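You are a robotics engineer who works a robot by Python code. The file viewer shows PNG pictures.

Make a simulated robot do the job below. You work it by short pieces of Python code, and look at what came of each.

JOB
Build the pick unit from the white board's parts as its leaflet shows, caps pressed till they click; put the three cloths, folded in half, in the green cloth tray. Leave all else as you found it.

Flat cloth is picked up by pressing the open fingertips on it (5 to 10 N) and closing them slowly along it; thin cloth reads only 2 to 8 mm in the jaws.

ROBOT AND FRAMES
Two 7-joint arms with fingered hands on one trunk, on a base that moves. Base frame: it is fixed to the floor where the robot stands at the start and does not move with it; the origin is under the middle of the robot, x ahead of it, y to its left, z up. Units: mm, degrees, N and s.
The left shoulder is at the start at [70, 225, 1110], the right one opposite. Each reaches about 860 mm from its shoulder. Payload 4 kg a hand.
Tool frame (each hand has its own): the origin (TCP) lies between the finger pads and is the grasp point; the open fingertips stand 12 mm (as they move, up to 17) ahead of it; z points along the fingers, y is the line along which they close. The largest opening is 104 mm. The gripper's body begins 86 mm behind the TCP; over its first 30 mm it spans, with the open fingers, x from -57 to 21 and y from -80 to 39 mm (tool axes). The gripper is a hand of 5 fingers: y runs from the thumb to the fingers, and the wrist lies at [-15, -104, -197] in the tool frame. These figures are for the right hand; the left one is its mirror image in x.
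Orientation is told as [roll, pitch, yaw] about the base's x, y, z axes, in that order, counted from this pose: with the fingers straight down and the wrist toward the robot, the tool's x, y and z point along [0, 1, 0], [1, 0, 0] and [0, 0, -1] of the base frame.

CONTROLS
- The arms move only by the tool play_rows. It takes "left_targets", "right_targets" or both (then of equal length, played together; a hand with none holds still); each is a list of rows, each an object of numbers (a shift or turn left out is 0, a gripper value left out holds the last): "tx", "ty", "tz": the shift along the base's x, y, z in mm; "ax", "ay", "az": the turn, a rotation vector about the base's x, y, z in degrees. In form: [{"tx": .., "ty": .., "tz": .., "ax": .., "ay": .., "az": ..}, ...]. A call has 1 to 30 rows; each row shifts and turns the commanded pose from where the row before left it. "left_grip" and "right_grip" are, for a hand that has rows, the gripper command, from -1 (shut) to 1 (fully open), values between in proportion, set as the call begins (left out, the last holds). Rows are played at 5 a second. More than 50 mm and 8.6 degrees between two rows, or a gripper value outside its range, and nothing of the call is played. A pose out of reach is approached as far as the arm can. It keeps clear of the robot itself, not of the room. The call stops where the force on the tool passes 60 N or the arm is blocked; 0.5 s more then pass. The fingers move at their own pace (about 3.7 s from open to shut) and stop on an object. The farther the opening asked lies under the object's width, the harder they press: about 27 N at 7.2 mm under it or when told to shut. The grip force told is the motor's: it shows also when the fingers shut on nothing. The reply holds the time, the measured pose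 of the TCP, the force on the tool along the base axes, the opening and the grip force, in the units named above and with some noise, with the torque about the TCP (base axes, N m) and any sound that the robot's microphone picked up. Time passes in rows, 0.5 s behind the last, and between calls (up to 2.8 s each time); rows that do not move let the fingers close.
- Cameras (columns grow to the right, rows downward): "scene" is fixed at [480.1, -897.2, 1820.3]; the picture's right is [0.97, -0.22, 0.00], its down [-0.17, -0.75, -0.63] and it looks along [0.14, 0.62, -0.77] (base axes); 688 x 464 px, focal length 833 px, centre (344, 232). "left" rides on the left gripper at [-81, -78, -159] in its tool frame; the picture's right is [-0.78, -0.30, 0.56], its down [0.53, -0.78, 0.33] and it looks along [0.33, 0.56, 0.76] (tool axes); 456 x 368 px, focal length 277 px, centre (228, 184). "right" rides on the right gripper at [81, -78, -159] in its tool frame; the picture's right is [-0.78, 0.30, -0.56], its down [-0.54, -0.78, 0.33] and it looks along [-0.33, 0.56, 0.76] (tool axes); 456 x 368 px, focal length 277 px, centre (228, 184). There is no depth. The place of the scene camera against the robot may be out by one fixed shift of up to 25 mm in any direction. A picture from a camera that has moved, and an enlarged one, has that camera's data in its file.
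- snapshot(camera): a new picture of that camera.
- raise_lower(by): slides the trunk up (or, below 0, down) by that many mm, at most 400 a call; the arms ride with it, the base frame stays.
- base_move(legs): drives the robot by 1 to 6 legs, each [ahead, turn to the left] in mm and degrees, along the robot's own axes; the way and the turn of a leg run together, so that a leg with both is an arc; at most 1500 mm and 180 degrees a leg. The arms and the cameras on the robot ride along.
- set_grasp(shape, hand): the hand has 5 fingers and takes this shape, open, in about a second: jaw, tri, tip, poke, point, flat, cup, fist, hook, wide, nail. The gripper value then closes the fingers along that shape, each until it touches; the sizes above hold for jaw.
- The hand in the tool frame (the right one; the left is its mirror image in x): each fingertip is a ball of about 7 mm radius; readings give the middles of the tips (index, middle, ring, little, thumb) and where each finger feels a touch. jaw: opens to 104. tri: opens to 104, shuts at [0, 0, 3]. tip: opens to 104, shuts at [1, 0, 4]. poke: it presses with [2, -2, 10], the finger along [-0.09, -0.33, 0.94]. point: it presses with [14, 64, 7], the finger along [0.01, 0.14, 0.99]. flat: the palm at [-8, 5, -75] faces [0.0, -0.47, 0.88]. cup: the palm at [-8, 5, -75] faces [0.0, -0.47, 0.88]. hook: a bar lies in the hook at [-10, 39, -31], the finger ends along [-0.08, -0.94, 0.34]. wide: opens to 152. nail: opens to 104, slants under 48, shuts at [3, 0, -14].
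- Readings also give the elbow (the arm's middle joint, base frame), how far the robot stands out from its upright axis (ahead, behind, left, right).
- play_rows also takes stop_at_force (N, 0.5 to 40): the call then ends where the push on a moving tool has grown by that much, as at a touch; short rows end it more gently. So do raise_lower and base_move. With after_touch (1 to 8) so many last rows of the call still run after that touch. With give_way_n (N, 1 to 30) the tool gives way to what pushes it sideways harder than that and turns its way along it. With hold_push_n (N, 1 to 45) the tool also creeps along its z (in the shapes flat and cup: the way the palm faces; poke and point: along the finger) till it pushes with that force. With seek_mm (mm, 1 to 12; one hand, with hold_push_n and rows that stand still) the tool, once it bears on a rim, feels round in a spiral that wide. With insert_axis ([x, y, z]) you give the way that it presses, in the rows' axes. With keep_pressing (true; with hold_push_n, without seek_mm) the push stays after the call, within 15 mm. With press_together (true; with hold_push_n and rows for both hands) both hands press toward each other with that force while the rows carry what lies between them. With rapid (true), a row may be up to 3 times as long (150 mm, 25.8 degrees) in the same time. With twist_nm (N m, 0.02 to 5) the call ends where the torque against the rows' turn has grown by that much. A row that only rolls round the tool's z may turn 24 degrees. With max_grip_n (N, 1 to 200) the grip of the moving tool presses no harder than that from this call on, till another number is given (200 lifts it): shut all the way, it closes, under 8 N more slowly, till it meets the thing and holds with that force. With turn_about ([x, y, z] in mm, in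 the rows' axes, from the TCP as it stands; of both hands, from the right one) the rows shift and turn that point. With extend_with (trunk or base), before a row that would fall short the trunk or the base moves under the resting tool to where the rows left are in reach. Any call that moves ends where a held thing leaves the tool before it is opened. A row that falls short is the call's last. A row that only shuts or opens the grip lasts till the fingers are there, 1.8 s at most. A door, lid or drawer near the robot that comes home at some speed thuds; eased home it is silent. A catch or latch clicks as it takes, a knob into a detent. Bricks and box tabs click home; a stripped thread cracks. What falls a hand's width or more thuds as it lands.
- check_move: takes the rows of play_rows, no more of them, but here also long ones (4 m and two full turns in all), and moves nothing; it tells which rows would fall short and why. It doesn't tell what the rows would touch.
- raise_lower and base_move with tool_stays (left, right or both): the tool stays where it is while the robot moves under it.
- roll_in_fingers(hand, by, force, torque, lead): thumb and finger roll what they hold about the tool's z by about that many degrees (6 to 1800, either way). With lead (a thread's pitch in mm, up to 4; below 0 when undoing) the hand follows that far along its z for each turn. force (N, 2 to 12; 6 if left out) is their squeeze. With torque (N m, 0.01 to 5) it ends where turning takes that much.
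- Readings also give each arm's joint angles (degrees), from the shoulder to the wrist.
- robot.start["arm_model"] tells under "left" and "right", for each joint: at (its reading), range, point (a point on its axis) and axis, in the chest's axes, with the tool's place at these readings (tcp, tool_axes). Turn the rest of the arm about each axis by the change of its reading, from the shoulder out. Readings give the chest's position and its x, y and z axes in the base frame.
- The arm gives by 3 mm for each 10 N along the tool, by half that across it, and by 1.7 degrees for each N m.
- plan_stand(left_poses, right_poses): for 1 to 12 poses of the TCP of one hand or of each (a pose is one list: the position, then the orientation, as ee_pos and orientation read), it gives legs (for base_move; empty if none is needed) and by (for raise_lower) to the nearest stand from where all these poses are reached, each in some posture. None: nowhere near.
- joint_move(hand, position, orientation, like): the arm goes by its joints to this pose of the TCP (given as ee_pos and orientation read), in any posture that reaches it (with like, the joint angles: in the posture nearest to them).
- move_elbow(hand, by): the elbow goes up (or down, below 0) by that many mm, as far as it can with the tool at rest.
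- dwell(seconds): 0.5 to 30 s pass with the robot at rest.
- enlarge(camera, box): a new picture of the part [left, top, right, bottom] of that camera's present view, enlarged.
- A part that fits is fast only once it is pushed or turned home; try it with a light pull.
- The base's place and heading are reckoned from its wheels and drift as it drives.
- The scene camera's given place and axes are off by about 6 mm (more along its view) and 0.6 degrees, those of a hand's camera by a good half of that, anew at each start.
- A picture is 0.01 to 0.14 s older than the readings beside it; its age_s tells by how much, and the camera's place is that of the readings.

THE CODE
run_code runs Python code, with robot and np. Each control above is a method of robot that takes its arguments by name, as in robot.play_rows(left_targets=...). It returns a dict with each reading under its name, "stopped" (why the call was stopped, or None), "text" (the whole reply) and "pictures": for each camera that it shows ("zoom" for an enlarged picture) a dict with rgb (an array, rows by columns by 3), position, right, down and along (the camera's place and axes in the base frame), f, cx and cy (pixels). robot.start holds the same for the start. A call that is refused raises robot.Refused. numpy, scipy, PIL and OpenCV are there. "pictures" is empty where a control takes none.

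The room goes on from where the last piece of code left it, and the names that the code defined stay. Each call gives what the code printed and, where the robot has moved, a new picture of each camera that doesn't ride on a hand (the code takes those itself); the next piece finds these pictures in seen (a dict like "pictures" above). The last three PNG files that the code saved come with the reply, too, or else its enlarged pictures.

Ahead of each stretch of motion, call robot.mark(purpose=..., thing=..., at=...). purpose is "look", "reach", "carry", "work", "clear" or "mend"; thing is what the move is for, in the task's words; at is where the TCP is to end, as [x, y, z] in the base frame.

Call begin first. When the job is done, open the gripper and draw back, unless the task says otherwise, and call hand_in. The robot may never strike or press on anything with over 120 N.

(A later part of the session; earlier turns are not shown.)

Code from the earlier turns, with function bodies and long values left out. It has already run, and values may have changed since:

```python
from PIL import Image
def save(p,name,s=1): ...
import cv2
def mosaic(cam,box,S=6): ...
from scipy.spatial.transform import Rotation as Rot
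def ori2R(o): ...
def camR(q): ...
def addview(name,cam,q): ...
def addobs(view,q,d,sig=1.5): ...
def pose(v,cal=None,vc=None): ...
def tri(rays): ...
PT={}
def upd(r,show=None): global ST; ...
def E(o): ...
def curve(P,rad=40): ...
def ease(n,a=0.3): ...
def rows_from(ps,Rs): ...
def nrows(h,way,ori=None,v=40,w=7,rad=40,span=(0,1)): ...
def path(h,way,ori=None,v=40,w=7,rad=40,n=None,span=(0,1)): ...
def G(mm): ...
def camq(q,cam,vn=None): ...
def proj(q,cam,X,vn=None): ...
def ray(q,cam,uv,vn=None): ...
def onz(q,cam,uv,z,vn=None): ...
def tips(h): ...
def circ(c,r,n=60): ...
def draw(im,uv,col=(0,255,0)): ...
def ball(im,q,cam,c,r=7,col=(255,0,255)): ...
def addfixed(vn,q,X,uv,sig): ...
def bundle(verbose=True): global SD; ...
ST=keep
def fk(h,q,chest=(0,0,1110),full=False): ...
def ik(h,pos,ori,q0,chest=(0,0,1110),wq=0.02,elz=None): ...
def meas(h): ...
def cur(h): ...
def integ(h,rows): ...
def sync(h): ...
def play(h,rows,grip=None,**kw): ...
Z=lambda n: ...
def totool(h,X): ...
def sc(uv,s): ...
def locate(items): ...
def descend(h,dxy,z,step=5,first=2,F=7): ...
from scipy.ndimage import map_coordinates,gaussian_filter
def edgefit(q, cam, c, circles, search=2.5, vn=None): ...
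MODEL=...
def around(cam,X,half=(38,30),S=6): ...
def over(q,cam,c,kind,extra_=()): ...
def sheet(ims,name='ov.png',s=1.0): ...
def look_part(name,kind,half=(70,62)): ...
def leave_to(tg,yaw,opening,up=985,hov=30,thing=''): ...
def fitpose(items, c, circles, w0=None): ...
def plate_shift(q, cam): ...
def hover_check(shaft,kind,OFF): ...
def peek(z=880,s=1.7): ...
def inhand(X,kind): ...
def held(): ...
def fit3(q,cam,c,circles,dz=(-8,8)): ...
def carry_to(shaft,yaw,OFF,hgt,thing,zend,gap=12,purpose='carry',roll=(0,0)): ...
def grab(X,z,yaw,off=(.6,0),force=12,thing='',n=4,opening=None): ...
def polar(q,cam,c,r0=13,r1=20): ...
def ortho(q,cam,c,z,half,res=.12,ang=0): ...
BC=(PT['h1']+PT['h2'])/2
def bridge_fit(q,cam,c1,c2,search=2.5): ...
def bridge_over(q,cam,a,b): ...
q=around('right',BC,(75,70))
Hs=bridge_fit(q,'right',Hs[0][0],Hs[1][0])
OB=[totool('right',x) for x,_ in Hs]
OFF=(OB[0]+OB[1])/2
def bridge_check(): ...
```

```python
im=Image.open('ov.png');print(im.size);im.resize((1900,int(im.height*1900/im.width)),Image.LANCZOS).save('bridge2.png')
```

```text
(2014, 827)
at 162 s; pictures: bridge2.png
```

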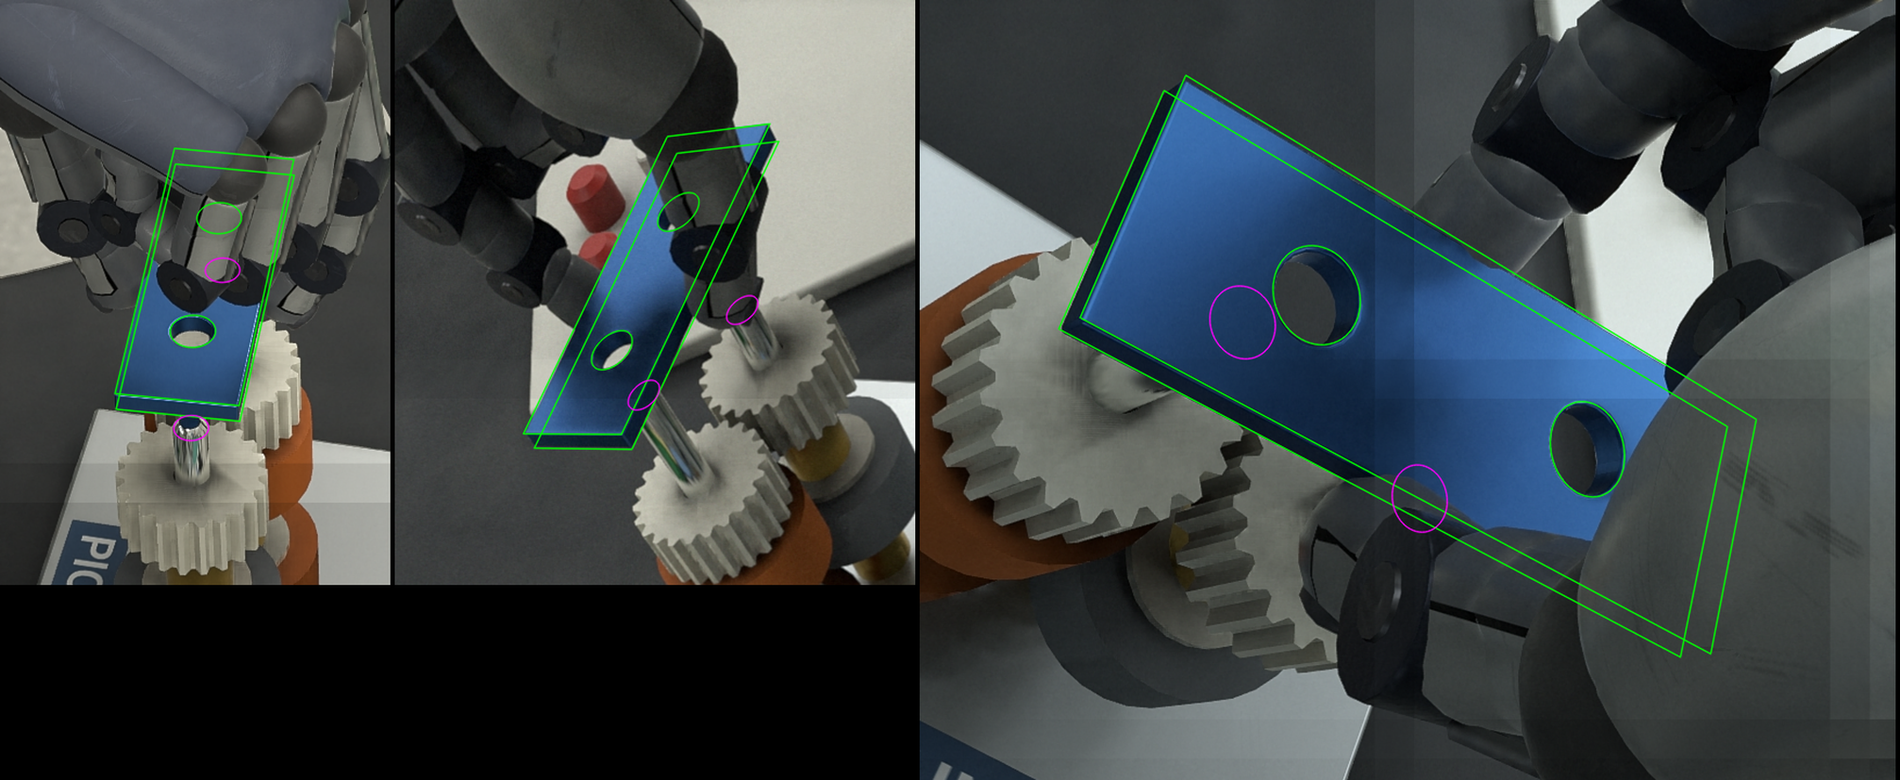

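```python
p,_=cur('right')
rows=[dict(tx=-.29,ty=.21,tz=-2.,az=-1.5)]*2+[dict(tz=-3.)]*2
n=7;rows+=[dict(tz=float((900.3-(p[2]-10))/n))]*n
r=play('right',rows,stop_at_force=6)
peek(895)
```

```text
right pos [623.1, -38.2, 900.8] ori [0.0, -0.2, -25.9] F [-0.7, 0.9, 1.0] M [-0.11, -0.01, -0.01] open 26.2 gf 8.7
  > right_touch: [[0.6, 14.7, 4.3], -, -, -, [-0.4, -12.6, 3.4]]
  > right joints allow a turn about the tool's z of: [80.0, -150.0]
at 165 s; pictures: scene, pk.png
```

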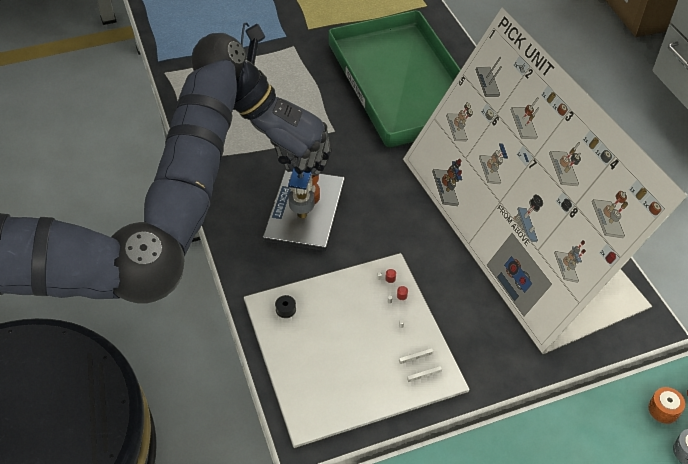

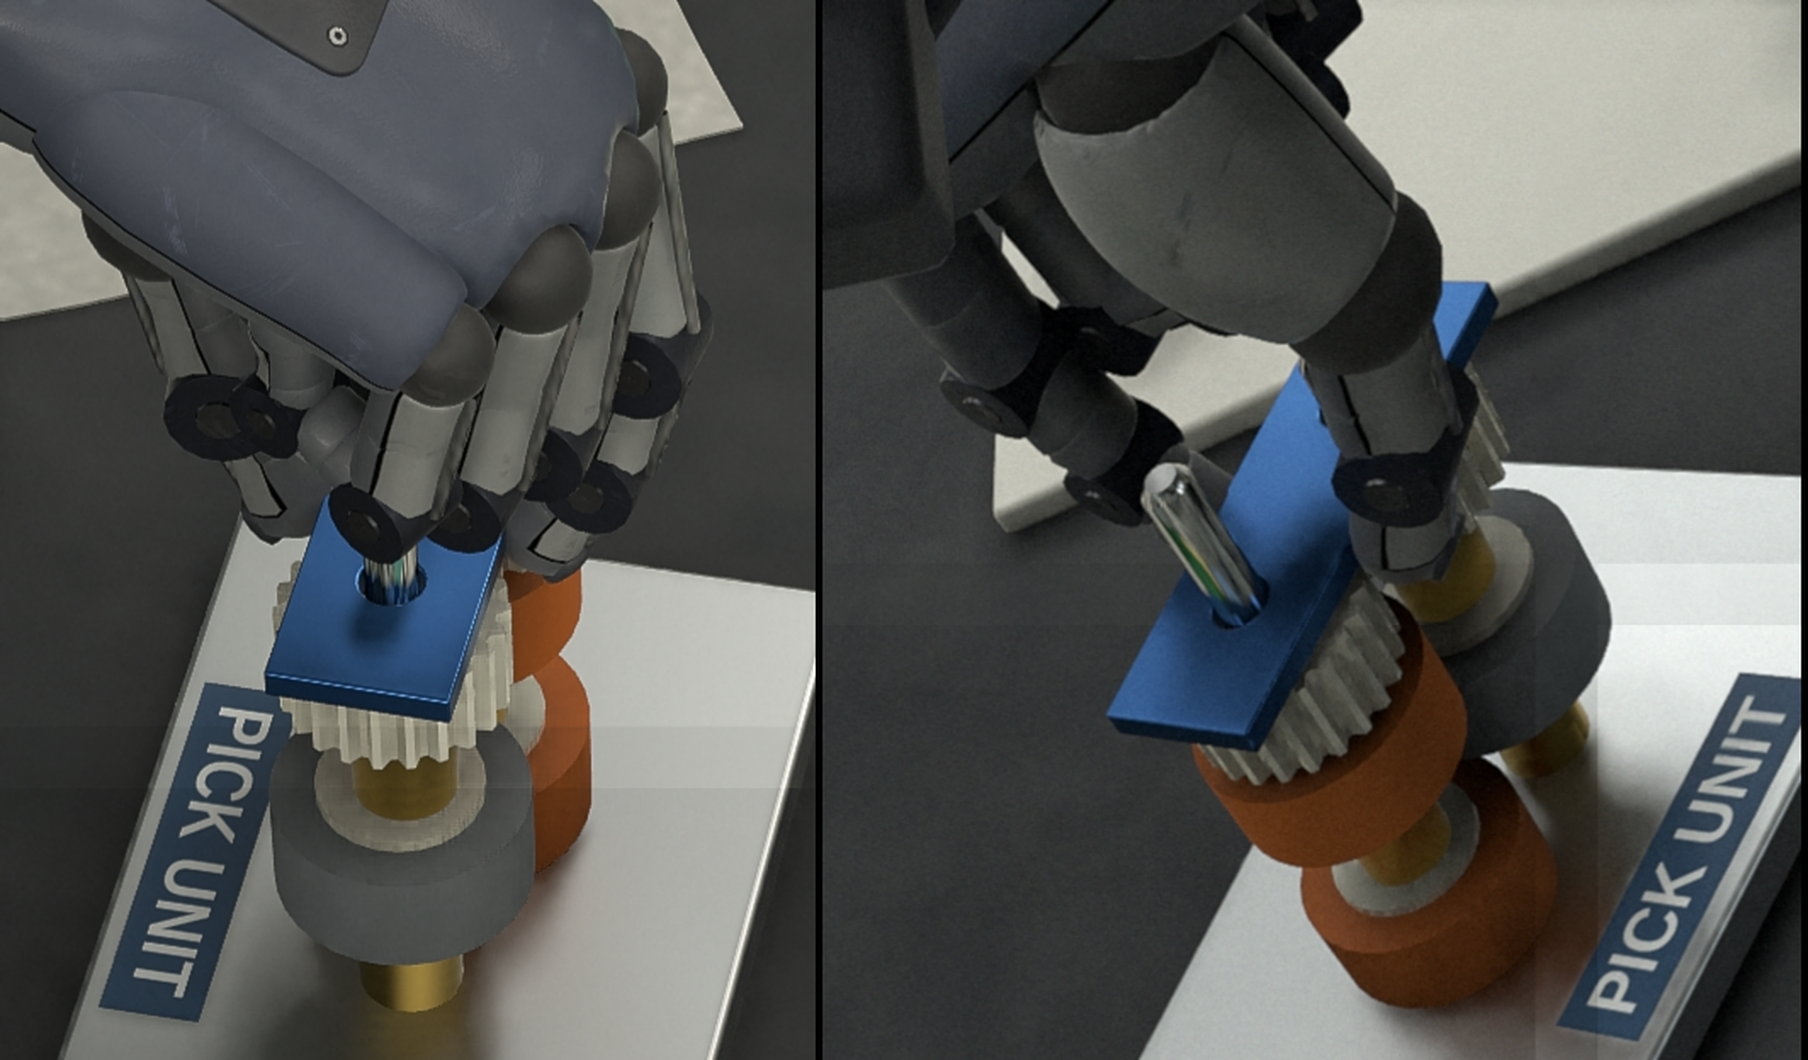

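```python
robot.mark(purpose='clear',thing='blue bridge',at=[615,-75,968])
play('right',Z(2),G(44))
p,_=cur('right')
play('right',path('right',[p+[0,0,42],p+[-10,-35,68]],None,v=30,rad=18))
r=upd(robot.set_grasp(shape='tri',hand='right'),['right']);print(ST['right_fingertips'])
tg=np.array([*PT['pul'][:2],822])-ori2R([0,0,5])@[1,-1,0]
robot.mark(purpose='reach',thing='black pulley',at=tg.tolist())
rows=path('right',[tg+[5,10,110],tg+[0,0,28]],[0,0,5],v=32,rad=45)
print(len(rows),robot.check_move(right_targets=rows)['text'])
play('right',rows,G(44))
X=look_part('pul','pulley');peek(895)
```

```text
right pos [623.3, -38.4, 900.4] ori [0.0, -0.2, -25.9] F [-0.3, 1.2, 1.4] M [-0.21, 0.13, -0.02] open 43.7 gf 0.0
  > left_mean force: [1.17, -0.78, -0.28]
  > right_mean force: [-0.07, 1.04, 1.37]
  > right joints allow a turn about the tool's z of: [80.0, -150.0]
right pos [613.6, -73.6, 969.0] ori [0.1, -0.2, -25.9] F [1.0, 0.1, 0.3] M [-0.06, 0.27, -0.22] open 43.7 gf 0.0
  > right joints allow a turn about the tool's z of: [90.0, -160.0]
right pos [613.8, -73.5, 968.6] ori [0.0, -0.2, -25.9] F [0.9, 0.1, 0.3] M [-0.06, 0.24, -0.22] open 94.2 gf 0.1
[[8.0, 57.8, 3.3], [-9.0, 56.1, 3.5], [-24.4, -6.4, -55.0], [-36.9, -8.6, -62.1], [0.1, -58.6, 1.9]]
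11 every row is in reach
right fingertips at the last pose, as now bent (base frame): [[615.0, -212.0, 847.0], [616.0, -230.0, 846.0], [552.0, -251.0, 905.0], [552.0, -263.0, 912.0], [498.0, -231.0, 849.0]]
right pos [557.0, -225.2, 849.3] ori [-0.1, 0.2, 4.9] F [1.5, 1.2, 0.3] M [-0.2, 0.27, 0.07] open 43.7 gf 0.0
  > right joints allow a turn about the tool's z of: [130.0, -200.0]
pul seen at [ 556.21 -224.84  827.42] expected [ 556.22 -224.58  827.42] score 4.74 tool [ 0.47 -0.68 21.88]
at 172 s; pictures: scene, ov.png, pk.png
```

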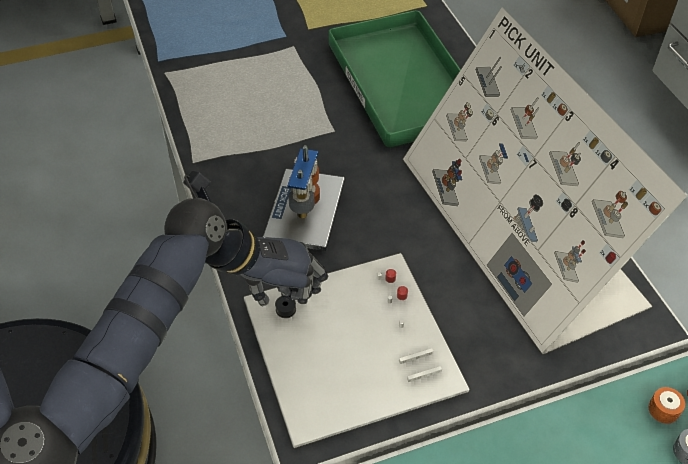

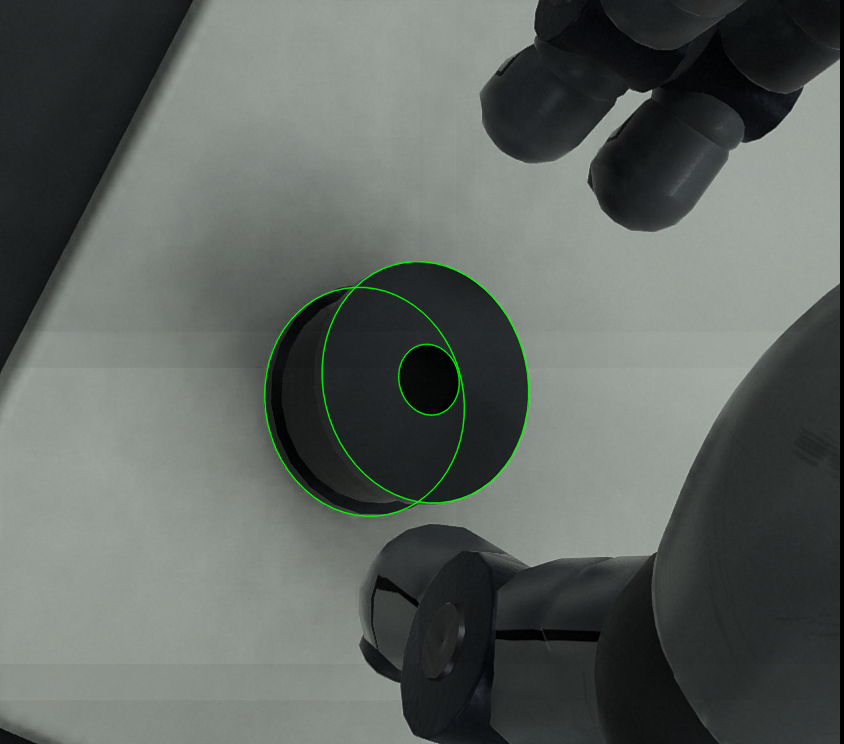

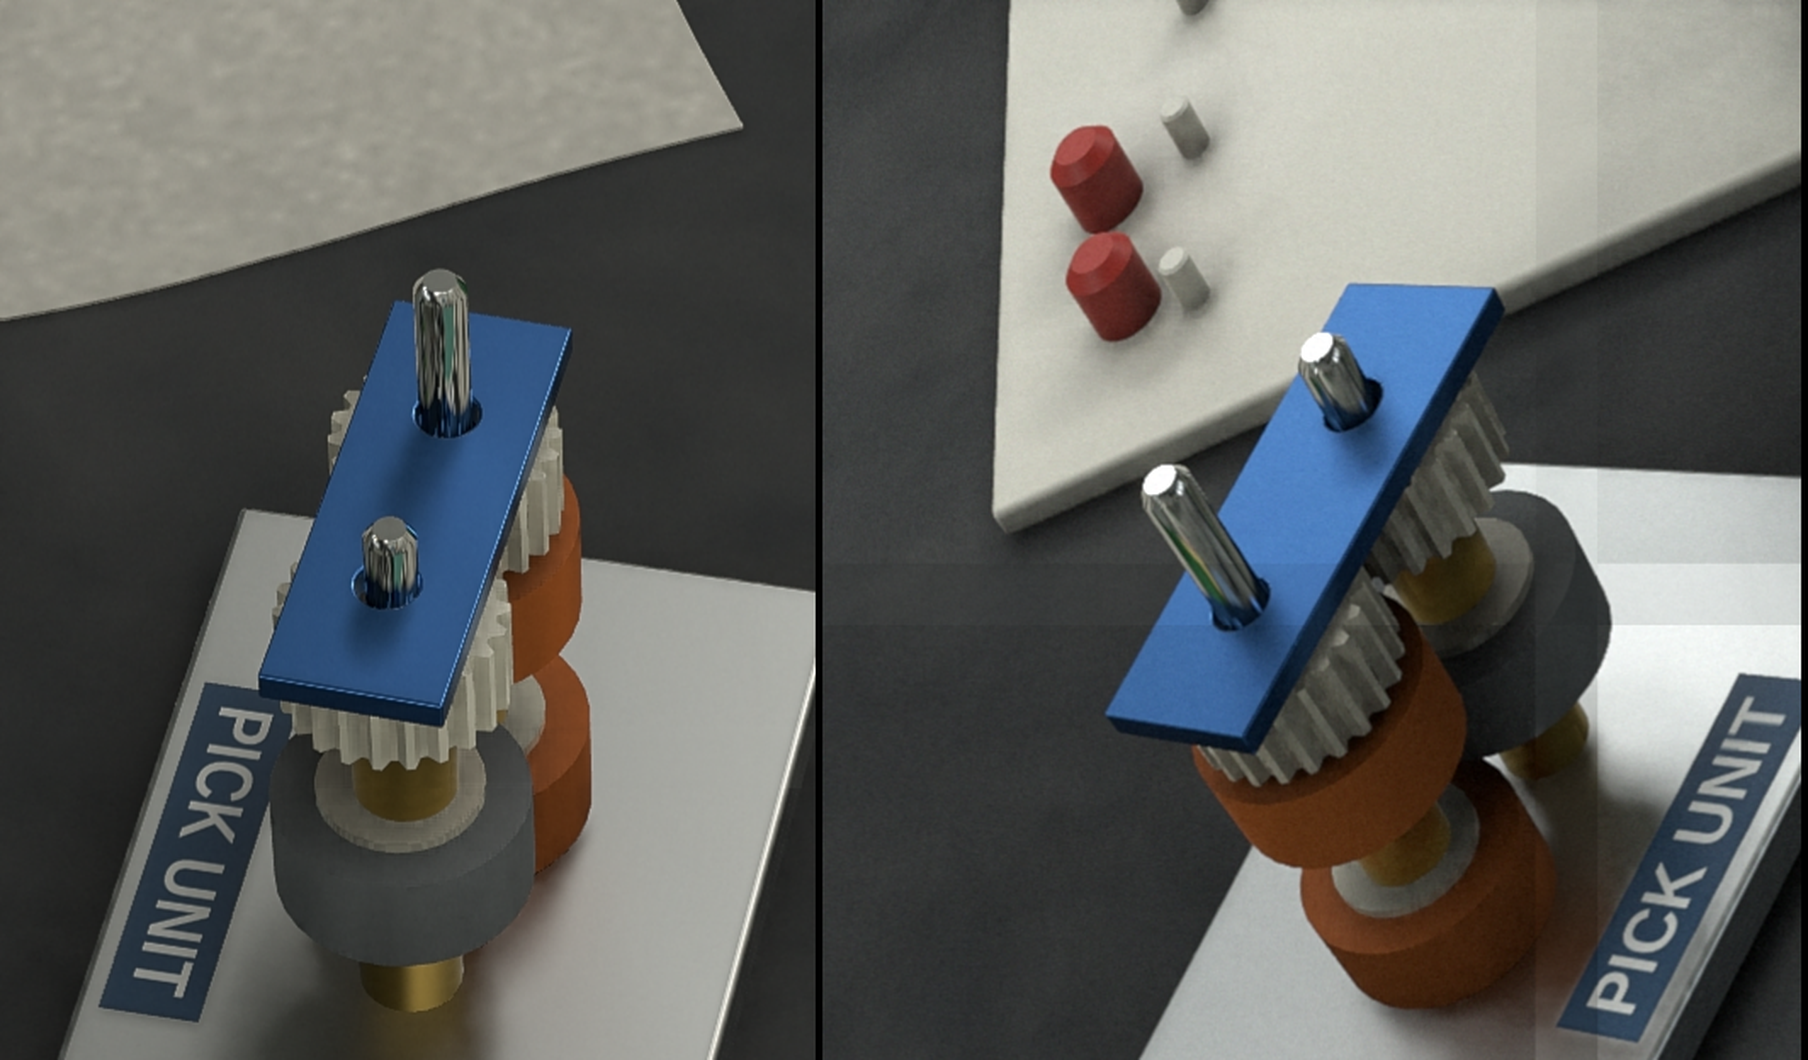

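```python
ok=grab(X,822,5,off=(.8,-1),force=10,thing='black pulley',n=5)
OFF,s_=inhand(X,'pulley')
if ok and held() and s_>2.5 and np.linalg.norm(OFF[:2]-[1,-1.5])<2.5:
    DS=np.array([-.4,-.3,0])
    carry_to('TL',12,OFF,16,'black pulley',914.5)
    e=hover_check('TL','pulley',OFF)
```

```text
right pos [556.8, -225.5, 822.2] ori [0.0, 0.2, 4.9] F [0.2, -0.5, -1.1] M [0.19, -0.22, -0.06] open 43.7 gf 0.1
  > right joints allow a turn about the tool's z of: [130.0, -200.0]
right pos [556.8, -225.8, 822.2] ori [-0.1, 0.2, 4.8] F [0.3, -0.6, -1.1] M [0.18, -0.2, -0.06] open 22.4 gf 10.1
  > left_mean force: [0.78, -0.43, 0.92]
  > right_mean force: [0.34, -0.63, -1.01]
  > right_touch: [[8.0, 13.8, 4.5], [-6.9, 13.4, 3.8], -, -, [-0.3, -13.7, 3.2]]
  > right joints allow a turn about the tool's z of: [130.0, -200.0]
[[8.4, 18.6, 4.2], [-9.2, 19.1, 4.3], [-24.8, -5.3, -63.6], [-36.2, -7.4, -69.0], [-0.2, -19.2, 2.9]]
in hand [ 0.63  0.45 -5.22] 4.35
right pos [630.9, -22.8, 955.0] ori [0.0, -0.1, 12.1] F [0.2, 0.7, 0.4] M [-0.12, 0.07, 0.12] open 22.4 gf 9.6
  > right_touch: [[8.2, 13.7, 4.0], [-7.6, 15.0, 2.6], -, -, [0.2, -14.2, 3.1]]
  > right joints allow a turn about the tool's z of: [110.0, -110.0]
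scene [ 0.65  0.23 28.51] 3.75
left [ 1.52  0.8  28.51] 3.78
right [ 0.3  -0.03 28.51] 4.19
hole - tip [ 0.91  0.29 28.33] resid [0.26, 0.78, 0.63]
at 178 s; pictures: scene, ih.png, ov.png
```

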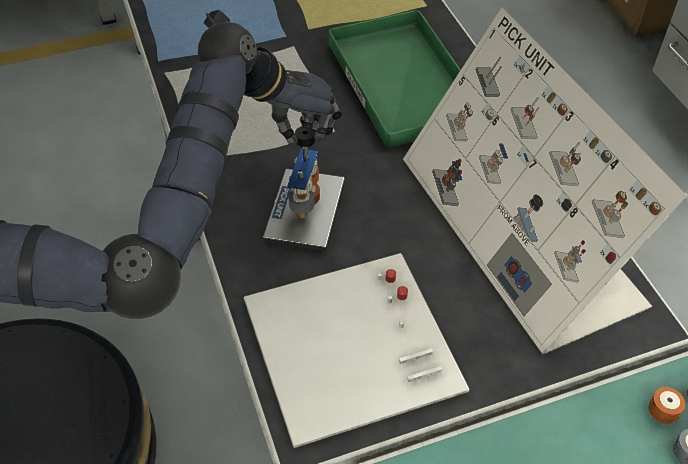

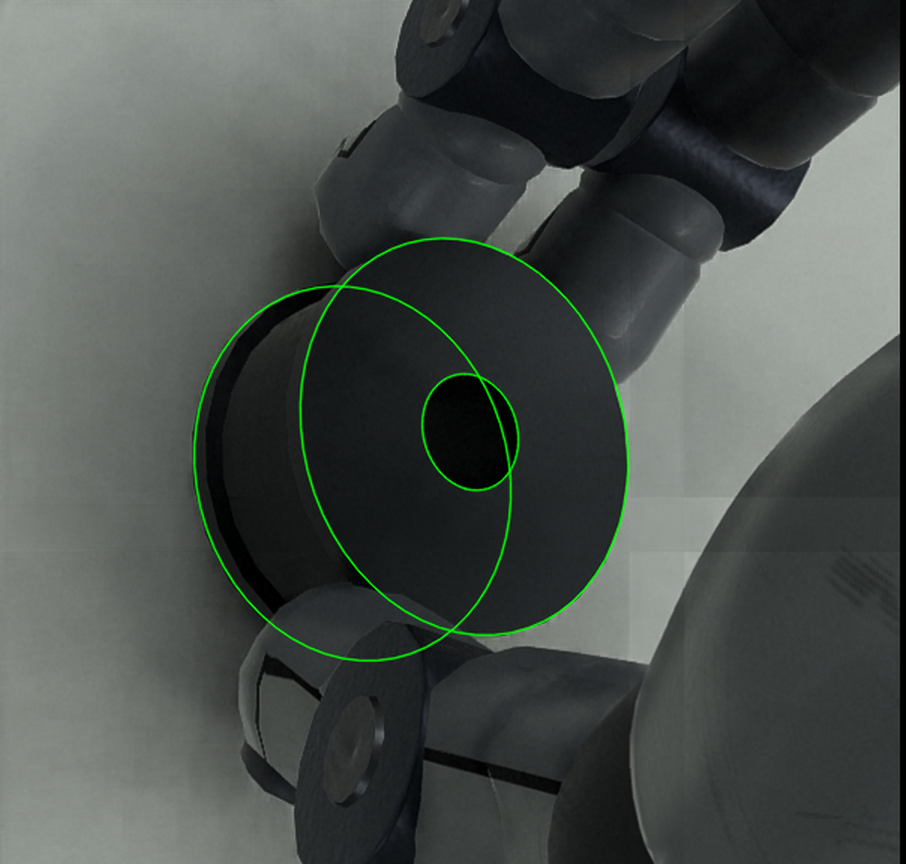

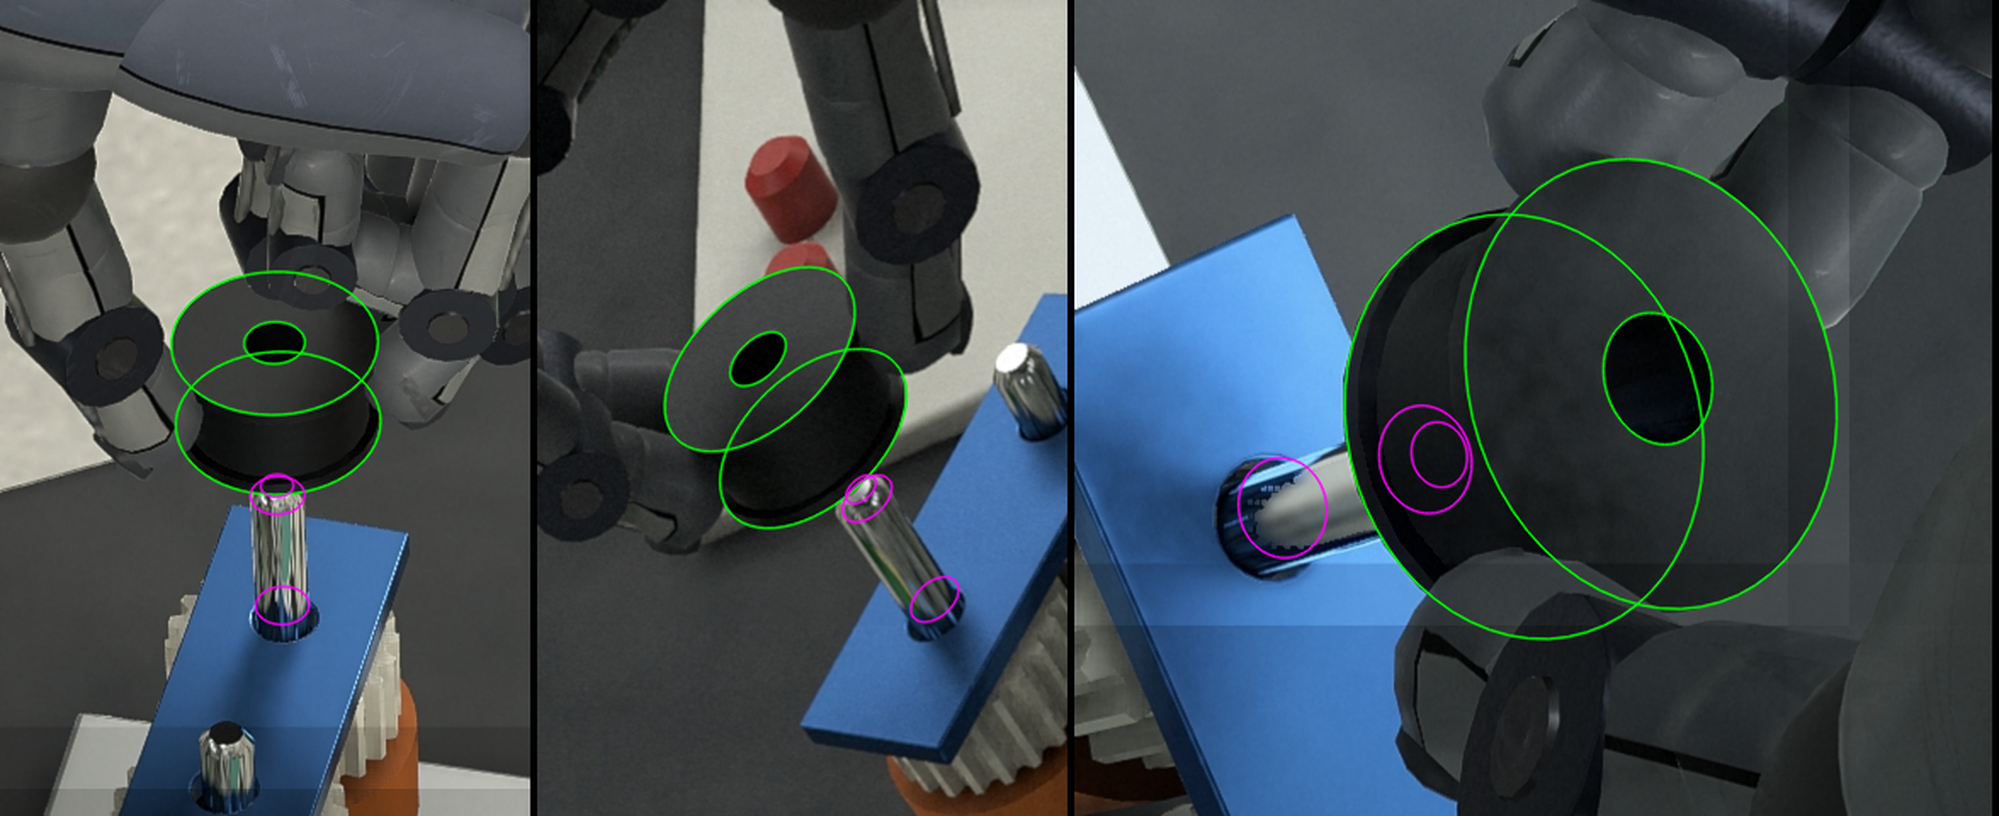

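```python
r=descend('right',(-0.7,-0.2),915)
if not r['stopped'] and held():
    robot.mark(purpose='clear',thing='black pulley',at=[630,-23,960])
    play('right',Z(2),G(41))
    tg=np.array([*PT['c1'][:2],821.6])-ori2R([0,0,38])@[.8,-.5,0]
    leave_to(tg,38,41,thing='red cap',hov=34)
    X=look_part('c1','cap')
peek(900)
```

```text
right pos [629.9, -23.4, 915.0] ori [0.0, -0.2, 12.1] F [0.0, -0.5, 0.8] M [0.04, 0.21, 0.15] open 22.4 gf 9.9
  > right_touch: [[7.9, 13.6, 4.1], [-7.0, 13.5, 2.5], -, -, [0.7, -13.6, 2.9]]
  > right joints allow a turn about the tool's z of: [110.0, -110.0]
right pos [629.9, -23.2, 914.8] ori [0.0, -0.2, 12.1] F [0.0, -0.6, 1.2] M [0.06, 0.24, 0.17] open 40.7 gf 0.1
  > left_mean force: [0.24, -0.95, 0.64]
  > right_mean force: [0.04, -0.65, 1.13]
  > right joints allow a turn about the tool's z of: [110.0, -110.0]
right pos [720.5, -206.6, 855.7] ori [0.1, -0.2, 38.3] F [0.6, 1.5, 0.4] M [-0.29, 0.12, -0.11] open 40.7 gf 0.0
  > right joints allow a turn about the tool's z of: [120.0, -30.0]
c1 seen at [ 719.56 -206.02  827.53] expected [ 719.18 -205.29  827.53] score 3.19 tool [ 0.99 -0.48 28.17]
at 185 s; pictures: scene, ov.png, pk.png
```

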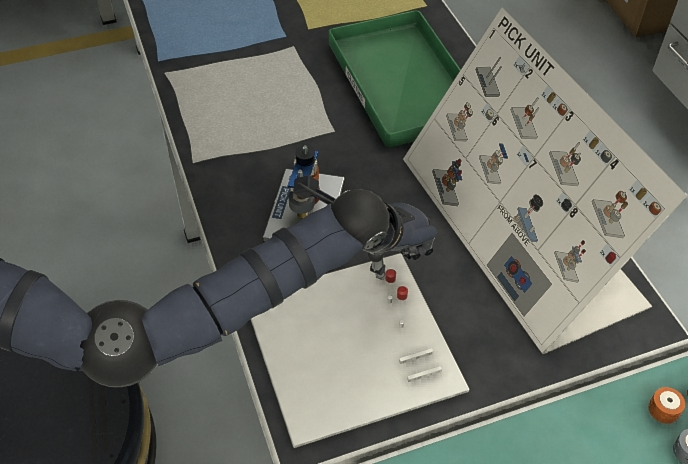

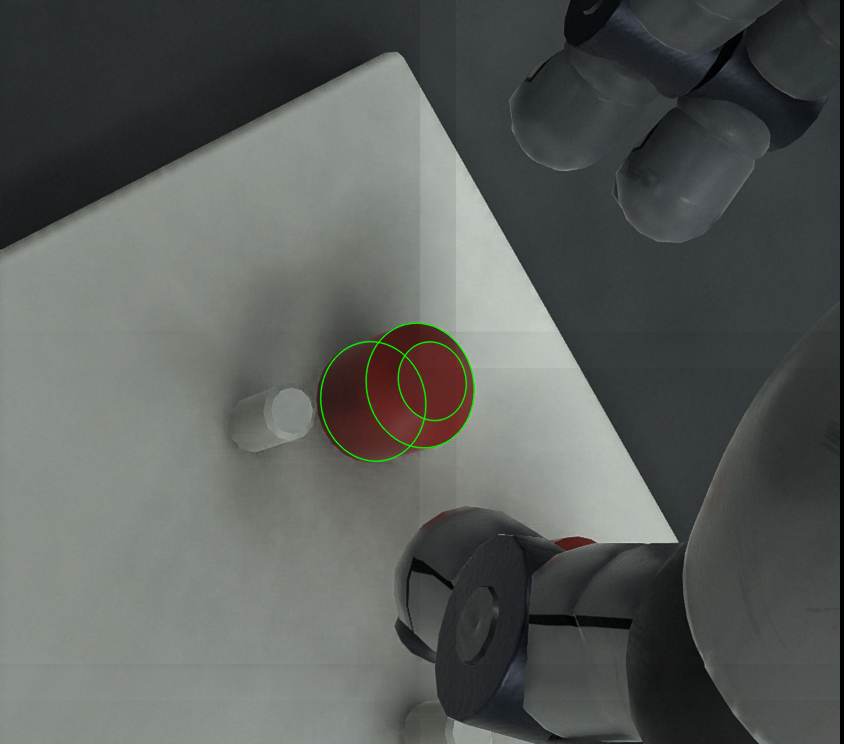

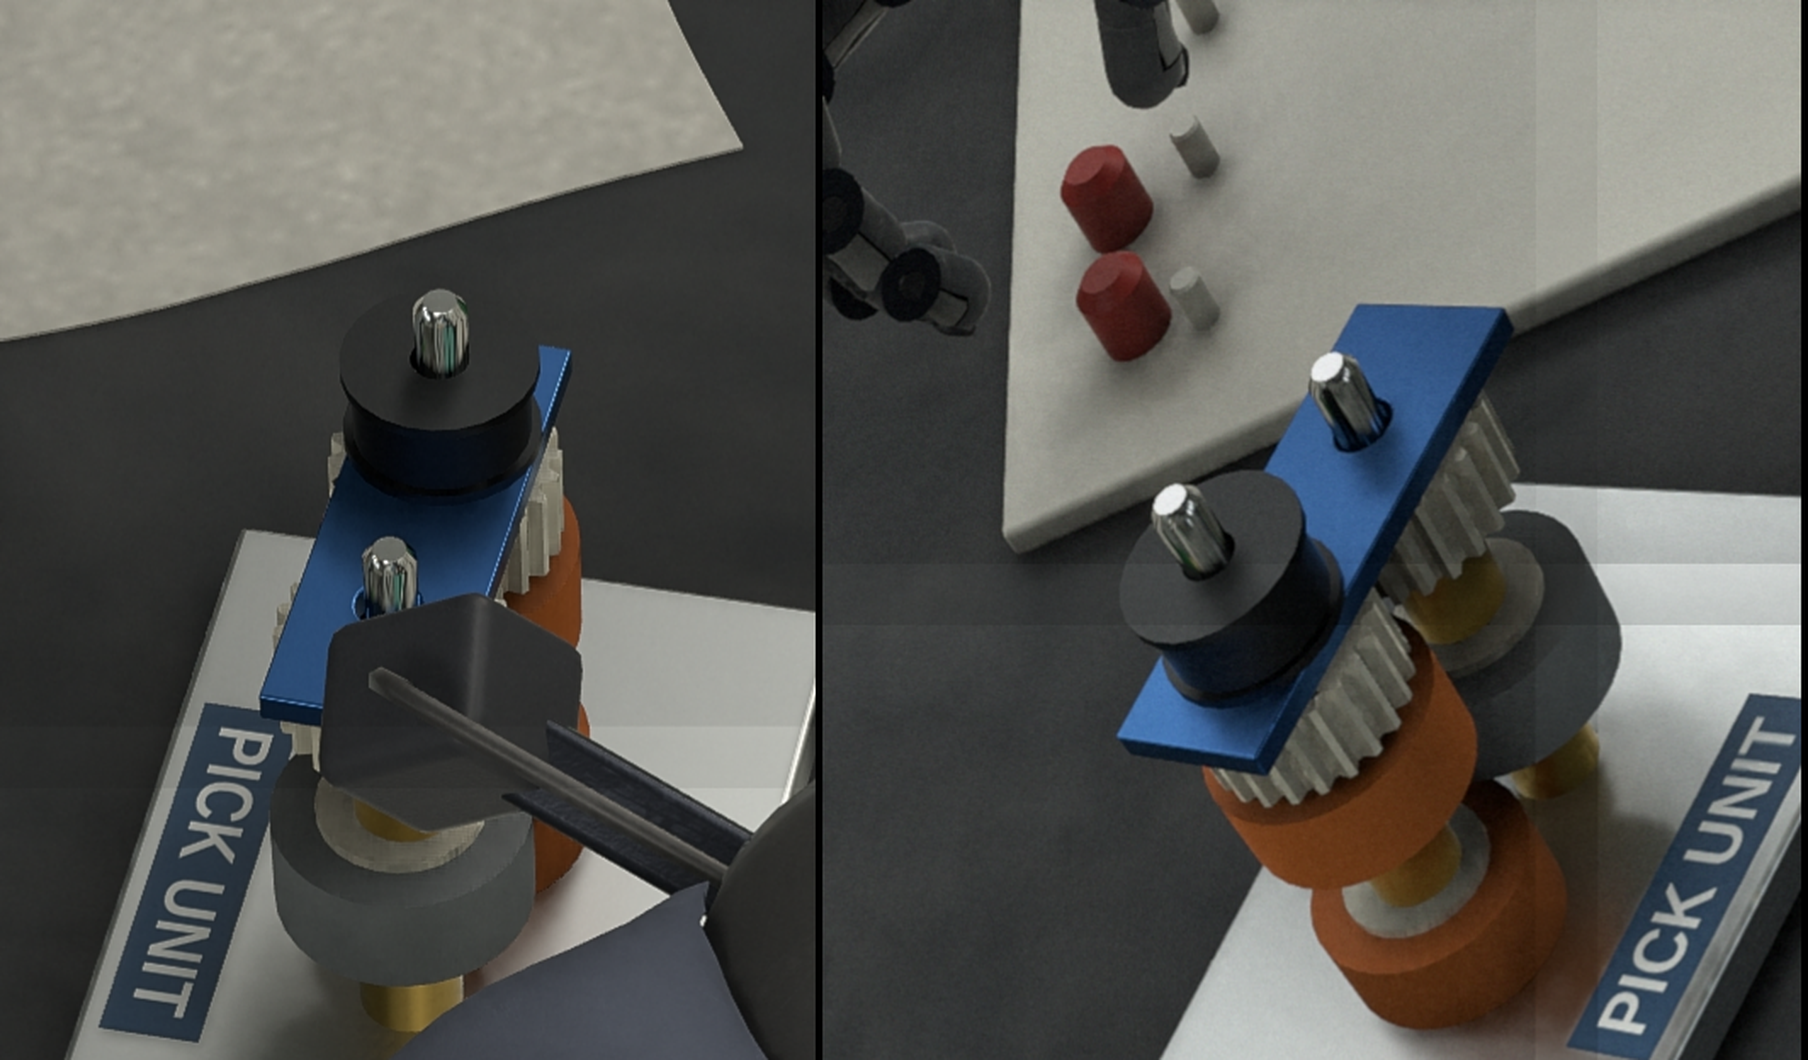

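```python
MODEL['cap']=([(5,0),(8,-3.2)],[(8,-16.3)],16.3)
ok=grab(X,821.6,38,off=(.8,-.3),force=12,thing='red cap',n=4,opening=23)
OFF,s_=inhand(X,'cap')
```

```text
right pos [720.2, -205.4, 821.1] ori [0.1, -0.1, 37.8] F [1.5, 2.0, 2.9] M [-0.39, 0.39, 0.14] open 22.4 gf 0.0
  > right joints allow a turn about the tool's z of: [120.0, -30.0]
right pos [720.1, -205.8, 821.4] ori [0.1, -0.1, 37.8] F [1.3, 2.1, 2.8] M [-0.41, 0.37, 0.12] open 7.6 gf 8.2
  > left_mean force: [1.3, -0.19, 0.59]
  > right_mean force: [1.35, 2.01, 2.86]
  > right_touch: [[6.2, 7.1, 3.3], [-6.2, 7.3, 3.0], -, -, [0.0, -6.9, 2.4]]
  > right joints allow a turn about the tool's z of: [120.0, -30.0]
[[8.6, 10.7, 3.3], [-9.3, 10.0, 4.1], [-25.1, -7.2, -64.0], [-36.1, -6.9, -69.4], [1.7, -12.3, 3.1]]
in hand [ 0.21  1.24 -6.12] 2.62
at 189 s; pictures: scene, ih.png
```

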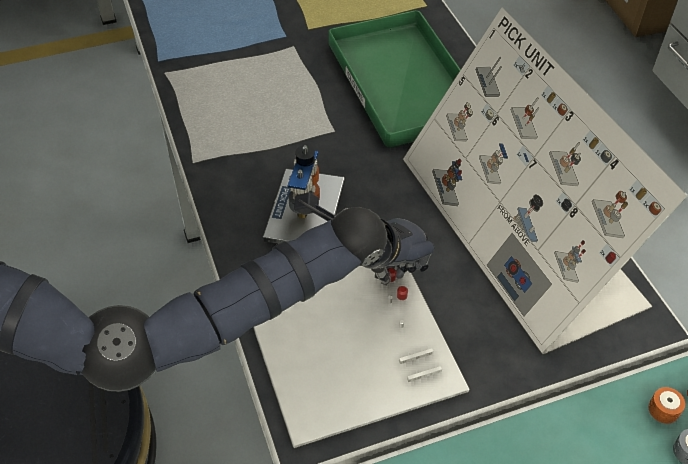

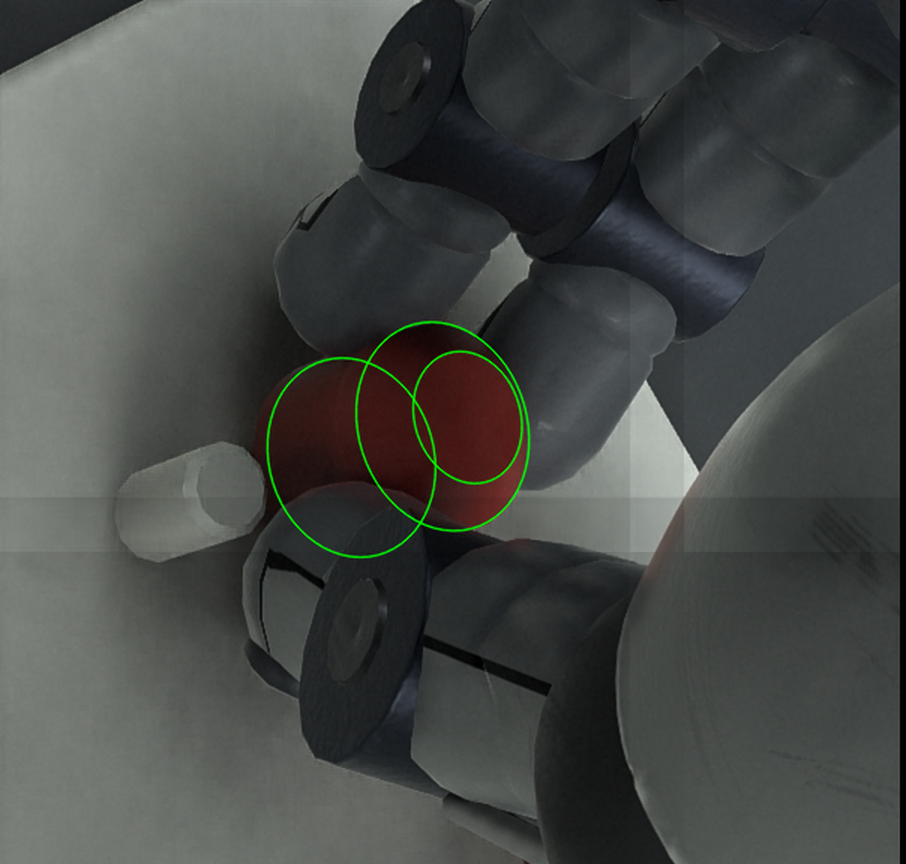

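```python
DS=np.array([-.6,-.3,0])
carry_to('TL',15,OFF,16.3,'red cap',930,gap=10)
def cap_views(shaft):
    H0=np.array(ST['right_ee_pos'])+ori2R(ST['right_orientation'])@OFF
    return H0,[(around(cam,H0-[0,0,12],half),cam) for cam,half in(('scene',(15,22)),('left',(17,22)),('right',(28,22)))]
def cap_fit(H0,V):
    # fit place and lean of the cap to the red outline in all views
    prof=[(8,-16.3),(8,-3.2),(5,0)];data=[]
    for q,cam in V:
        im=gaussian_filter(q['rgb'].astype(np.float32),(1,1,0))
        data.append(np.clip(((im[...,0]-im[...,1])/(im[...,0]+im[...,1]+8)-.05)/.2,0,1))
    def hull(x,q,cam):
        Rr=Rot.from_rotvec([x[3],x[4],0],degrees=True)
        P=np.vstack([Rr.apply(circ([0,0,dz+8],r_,40))+H0+x[:3]-[0,0,8] for r_,dz in prof])
        return cv2.convexHull(proj(q,cam,P).astype(np.float32))[:,0]
    return hull,data
H0,V=cap_views('TL');hull,data=cap_fit(H0,V)
def cap_show(x,shaft,V,hull):
    ims=[]
    for q,cam in V:
        im=(255*(q['rgb']/255.)**.7).astype(np.uint8);s=2.6
        im=cv2.resize(im,None,fx=s,fy=s,interpolation=cv2.INTER_CUBIC)
        h=hull(x,q,cam);draw(im,(np.vstack([h,h[:1]])+.5)*s-.5)
        Rr=Rot.from_rotvec([x[3],x[4],0],degrees=True)
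        draw(im,(proj(q,cam,Rr.apply(circ([0,0,8],5))+H0+x[:3]-[0,0,8])+.5)*s-.5)
        for z,r_ in((0,2.4),(3,4)): draw(im,(proj(q,cam,circ(PT[shaft]-[0,0,z],r_))+.5)*s-.5,(255,0,255))
        ims.append(im)
    sheet(ims,'cap.png')
print(H0-PT['TL']);cap_show(np.zeros(5),'TL',V,hull)
```

```text
right pos [628.4, -21.3, 951.9] ori [0.0, 0.1, 14.8] F [1.4, 2.8, 0.6] M [-0.37, 0.23, -0.04] open 6.8 gf 12.1
  > right_touch: [[6.9, 6.6, 2.8], [-3.1, 7.3, 3.9], -, -, [0.9, -5.8, 2.4]]
  > right joints allow a turn about the tool's z of: [110.0, -100.0]
[-1.21  1.21 26.3 ]
at 191 s; pictures: scene, cap.png
```

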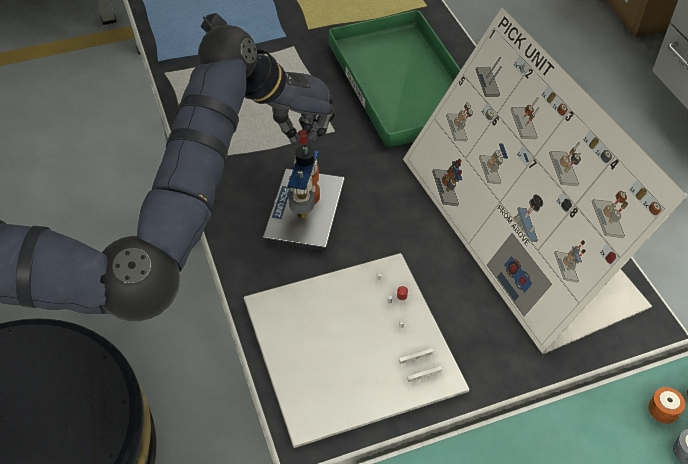

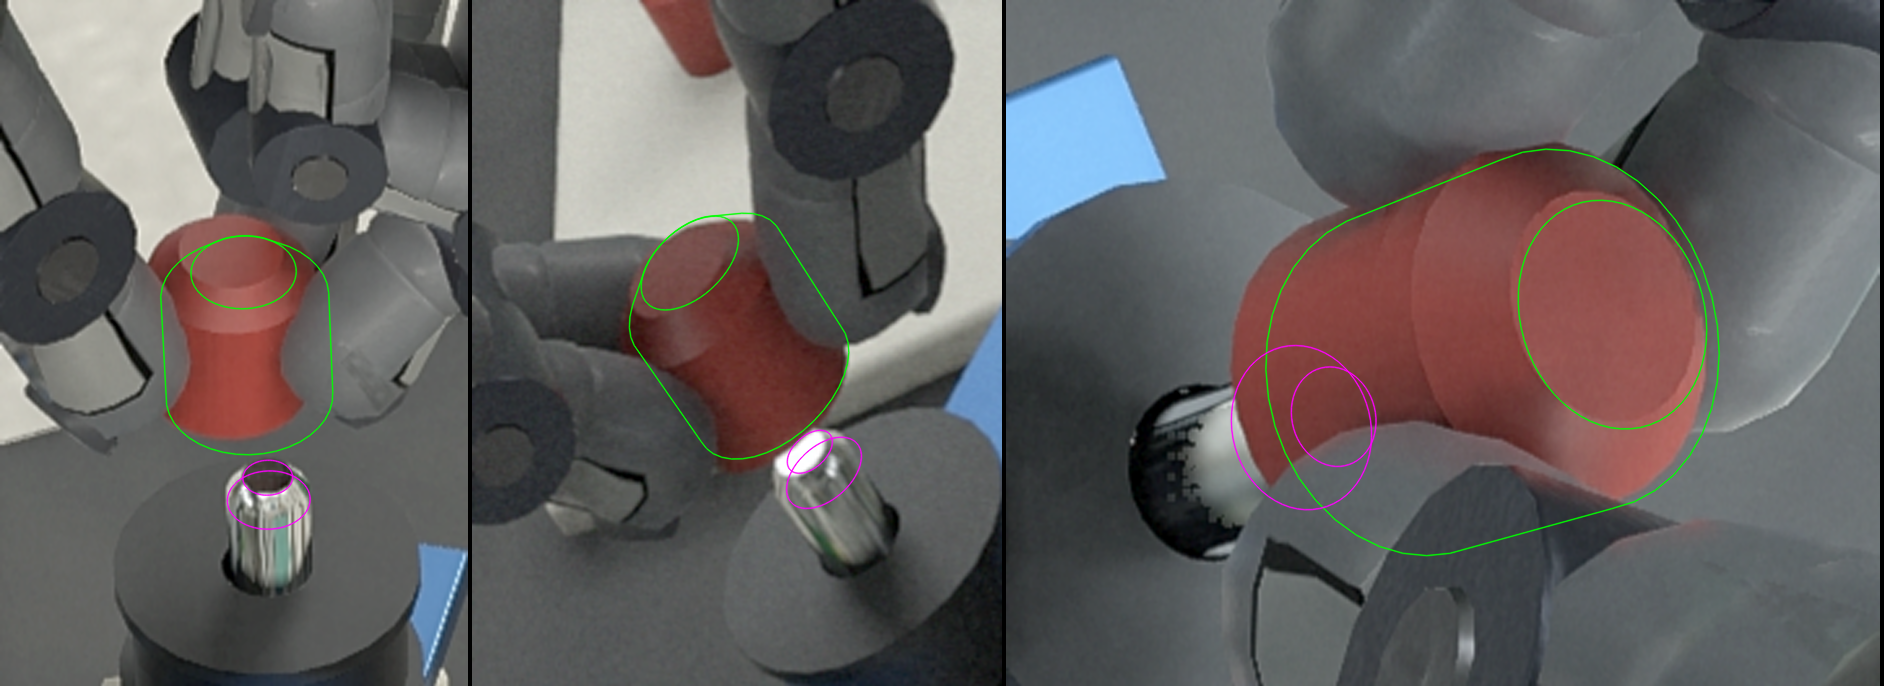

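```python
def cap_tri(shaft,tops,ltip):
    offs=[0,472,1006];rays=[]
    for (q,cam),o,uv in zip(V,offs,tops):
        if uv is None: continue
        uv=np.array(sc((uv[0]-o,uv[1]),2.6))
        if cam=='left': uv=uv+proj(q,cam,PT[shaft])[0]-sc((ltip[0]-o,ltip[1]),2.6)
        rays.append(ray(q,cam,uv))
    X=tri(rays);print('top - tip',X-PT[shaft],[round(float(np.linalg.norm(np.cross(X-p,d/np.linalg.norm(d)))),2) for p,d in rays])
    if len(rays)==3: print(' scene+left',tri(rays[:2])-PT[shaft])
    return X
Xt=cap_tri('TL',[(231,251),(684,270),(1603,307)],(803,450))
```

```text
top - tip [-1.99  2.78 27.32] [0.3, 0.51, 0.58]
 scene+left [-1.97  3.34 27.15]
at 191 s; pictures: none, as the robot has not moved
```

```python
robot.mark(purpose='carry',thing='red cap',at=[630.4,-24.5,930])
rows=[dict(tx=2.05/3,ty=-3.25/3,tz=-1.5,ax=-2/3)]*3+[dict(tz=-2.5)]*8
r=play('right',rows,stop_at_force=7,max_grip_n=16)
H0,V=cap_views('TL');hull,data=cap_fit(H0,V);cap_show(np.array([-.8,1.7,1,0,0]),'TL',V,hull);print(H0-PT['TL'])
```

```text
right pos [630.7, -24.2, 931.0] ori [-1.9, 0.3, 14.7] F [-0.1, 1.4, 6.6] M [-0.05, 0.1, 0.06] open 6.8 gf 15.6
  > right_touch: [[6.5, 6.4, 4.4], [-5.5, 5.9, 3.9], -, -, [0.4, -6.5, 2.8]]
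  > right joints allow a turn about the tool's z of: [110.0, -100.0]
[ 1.06 -1.49  5.39]
at 194 s; pictures: scene, cap.png
```

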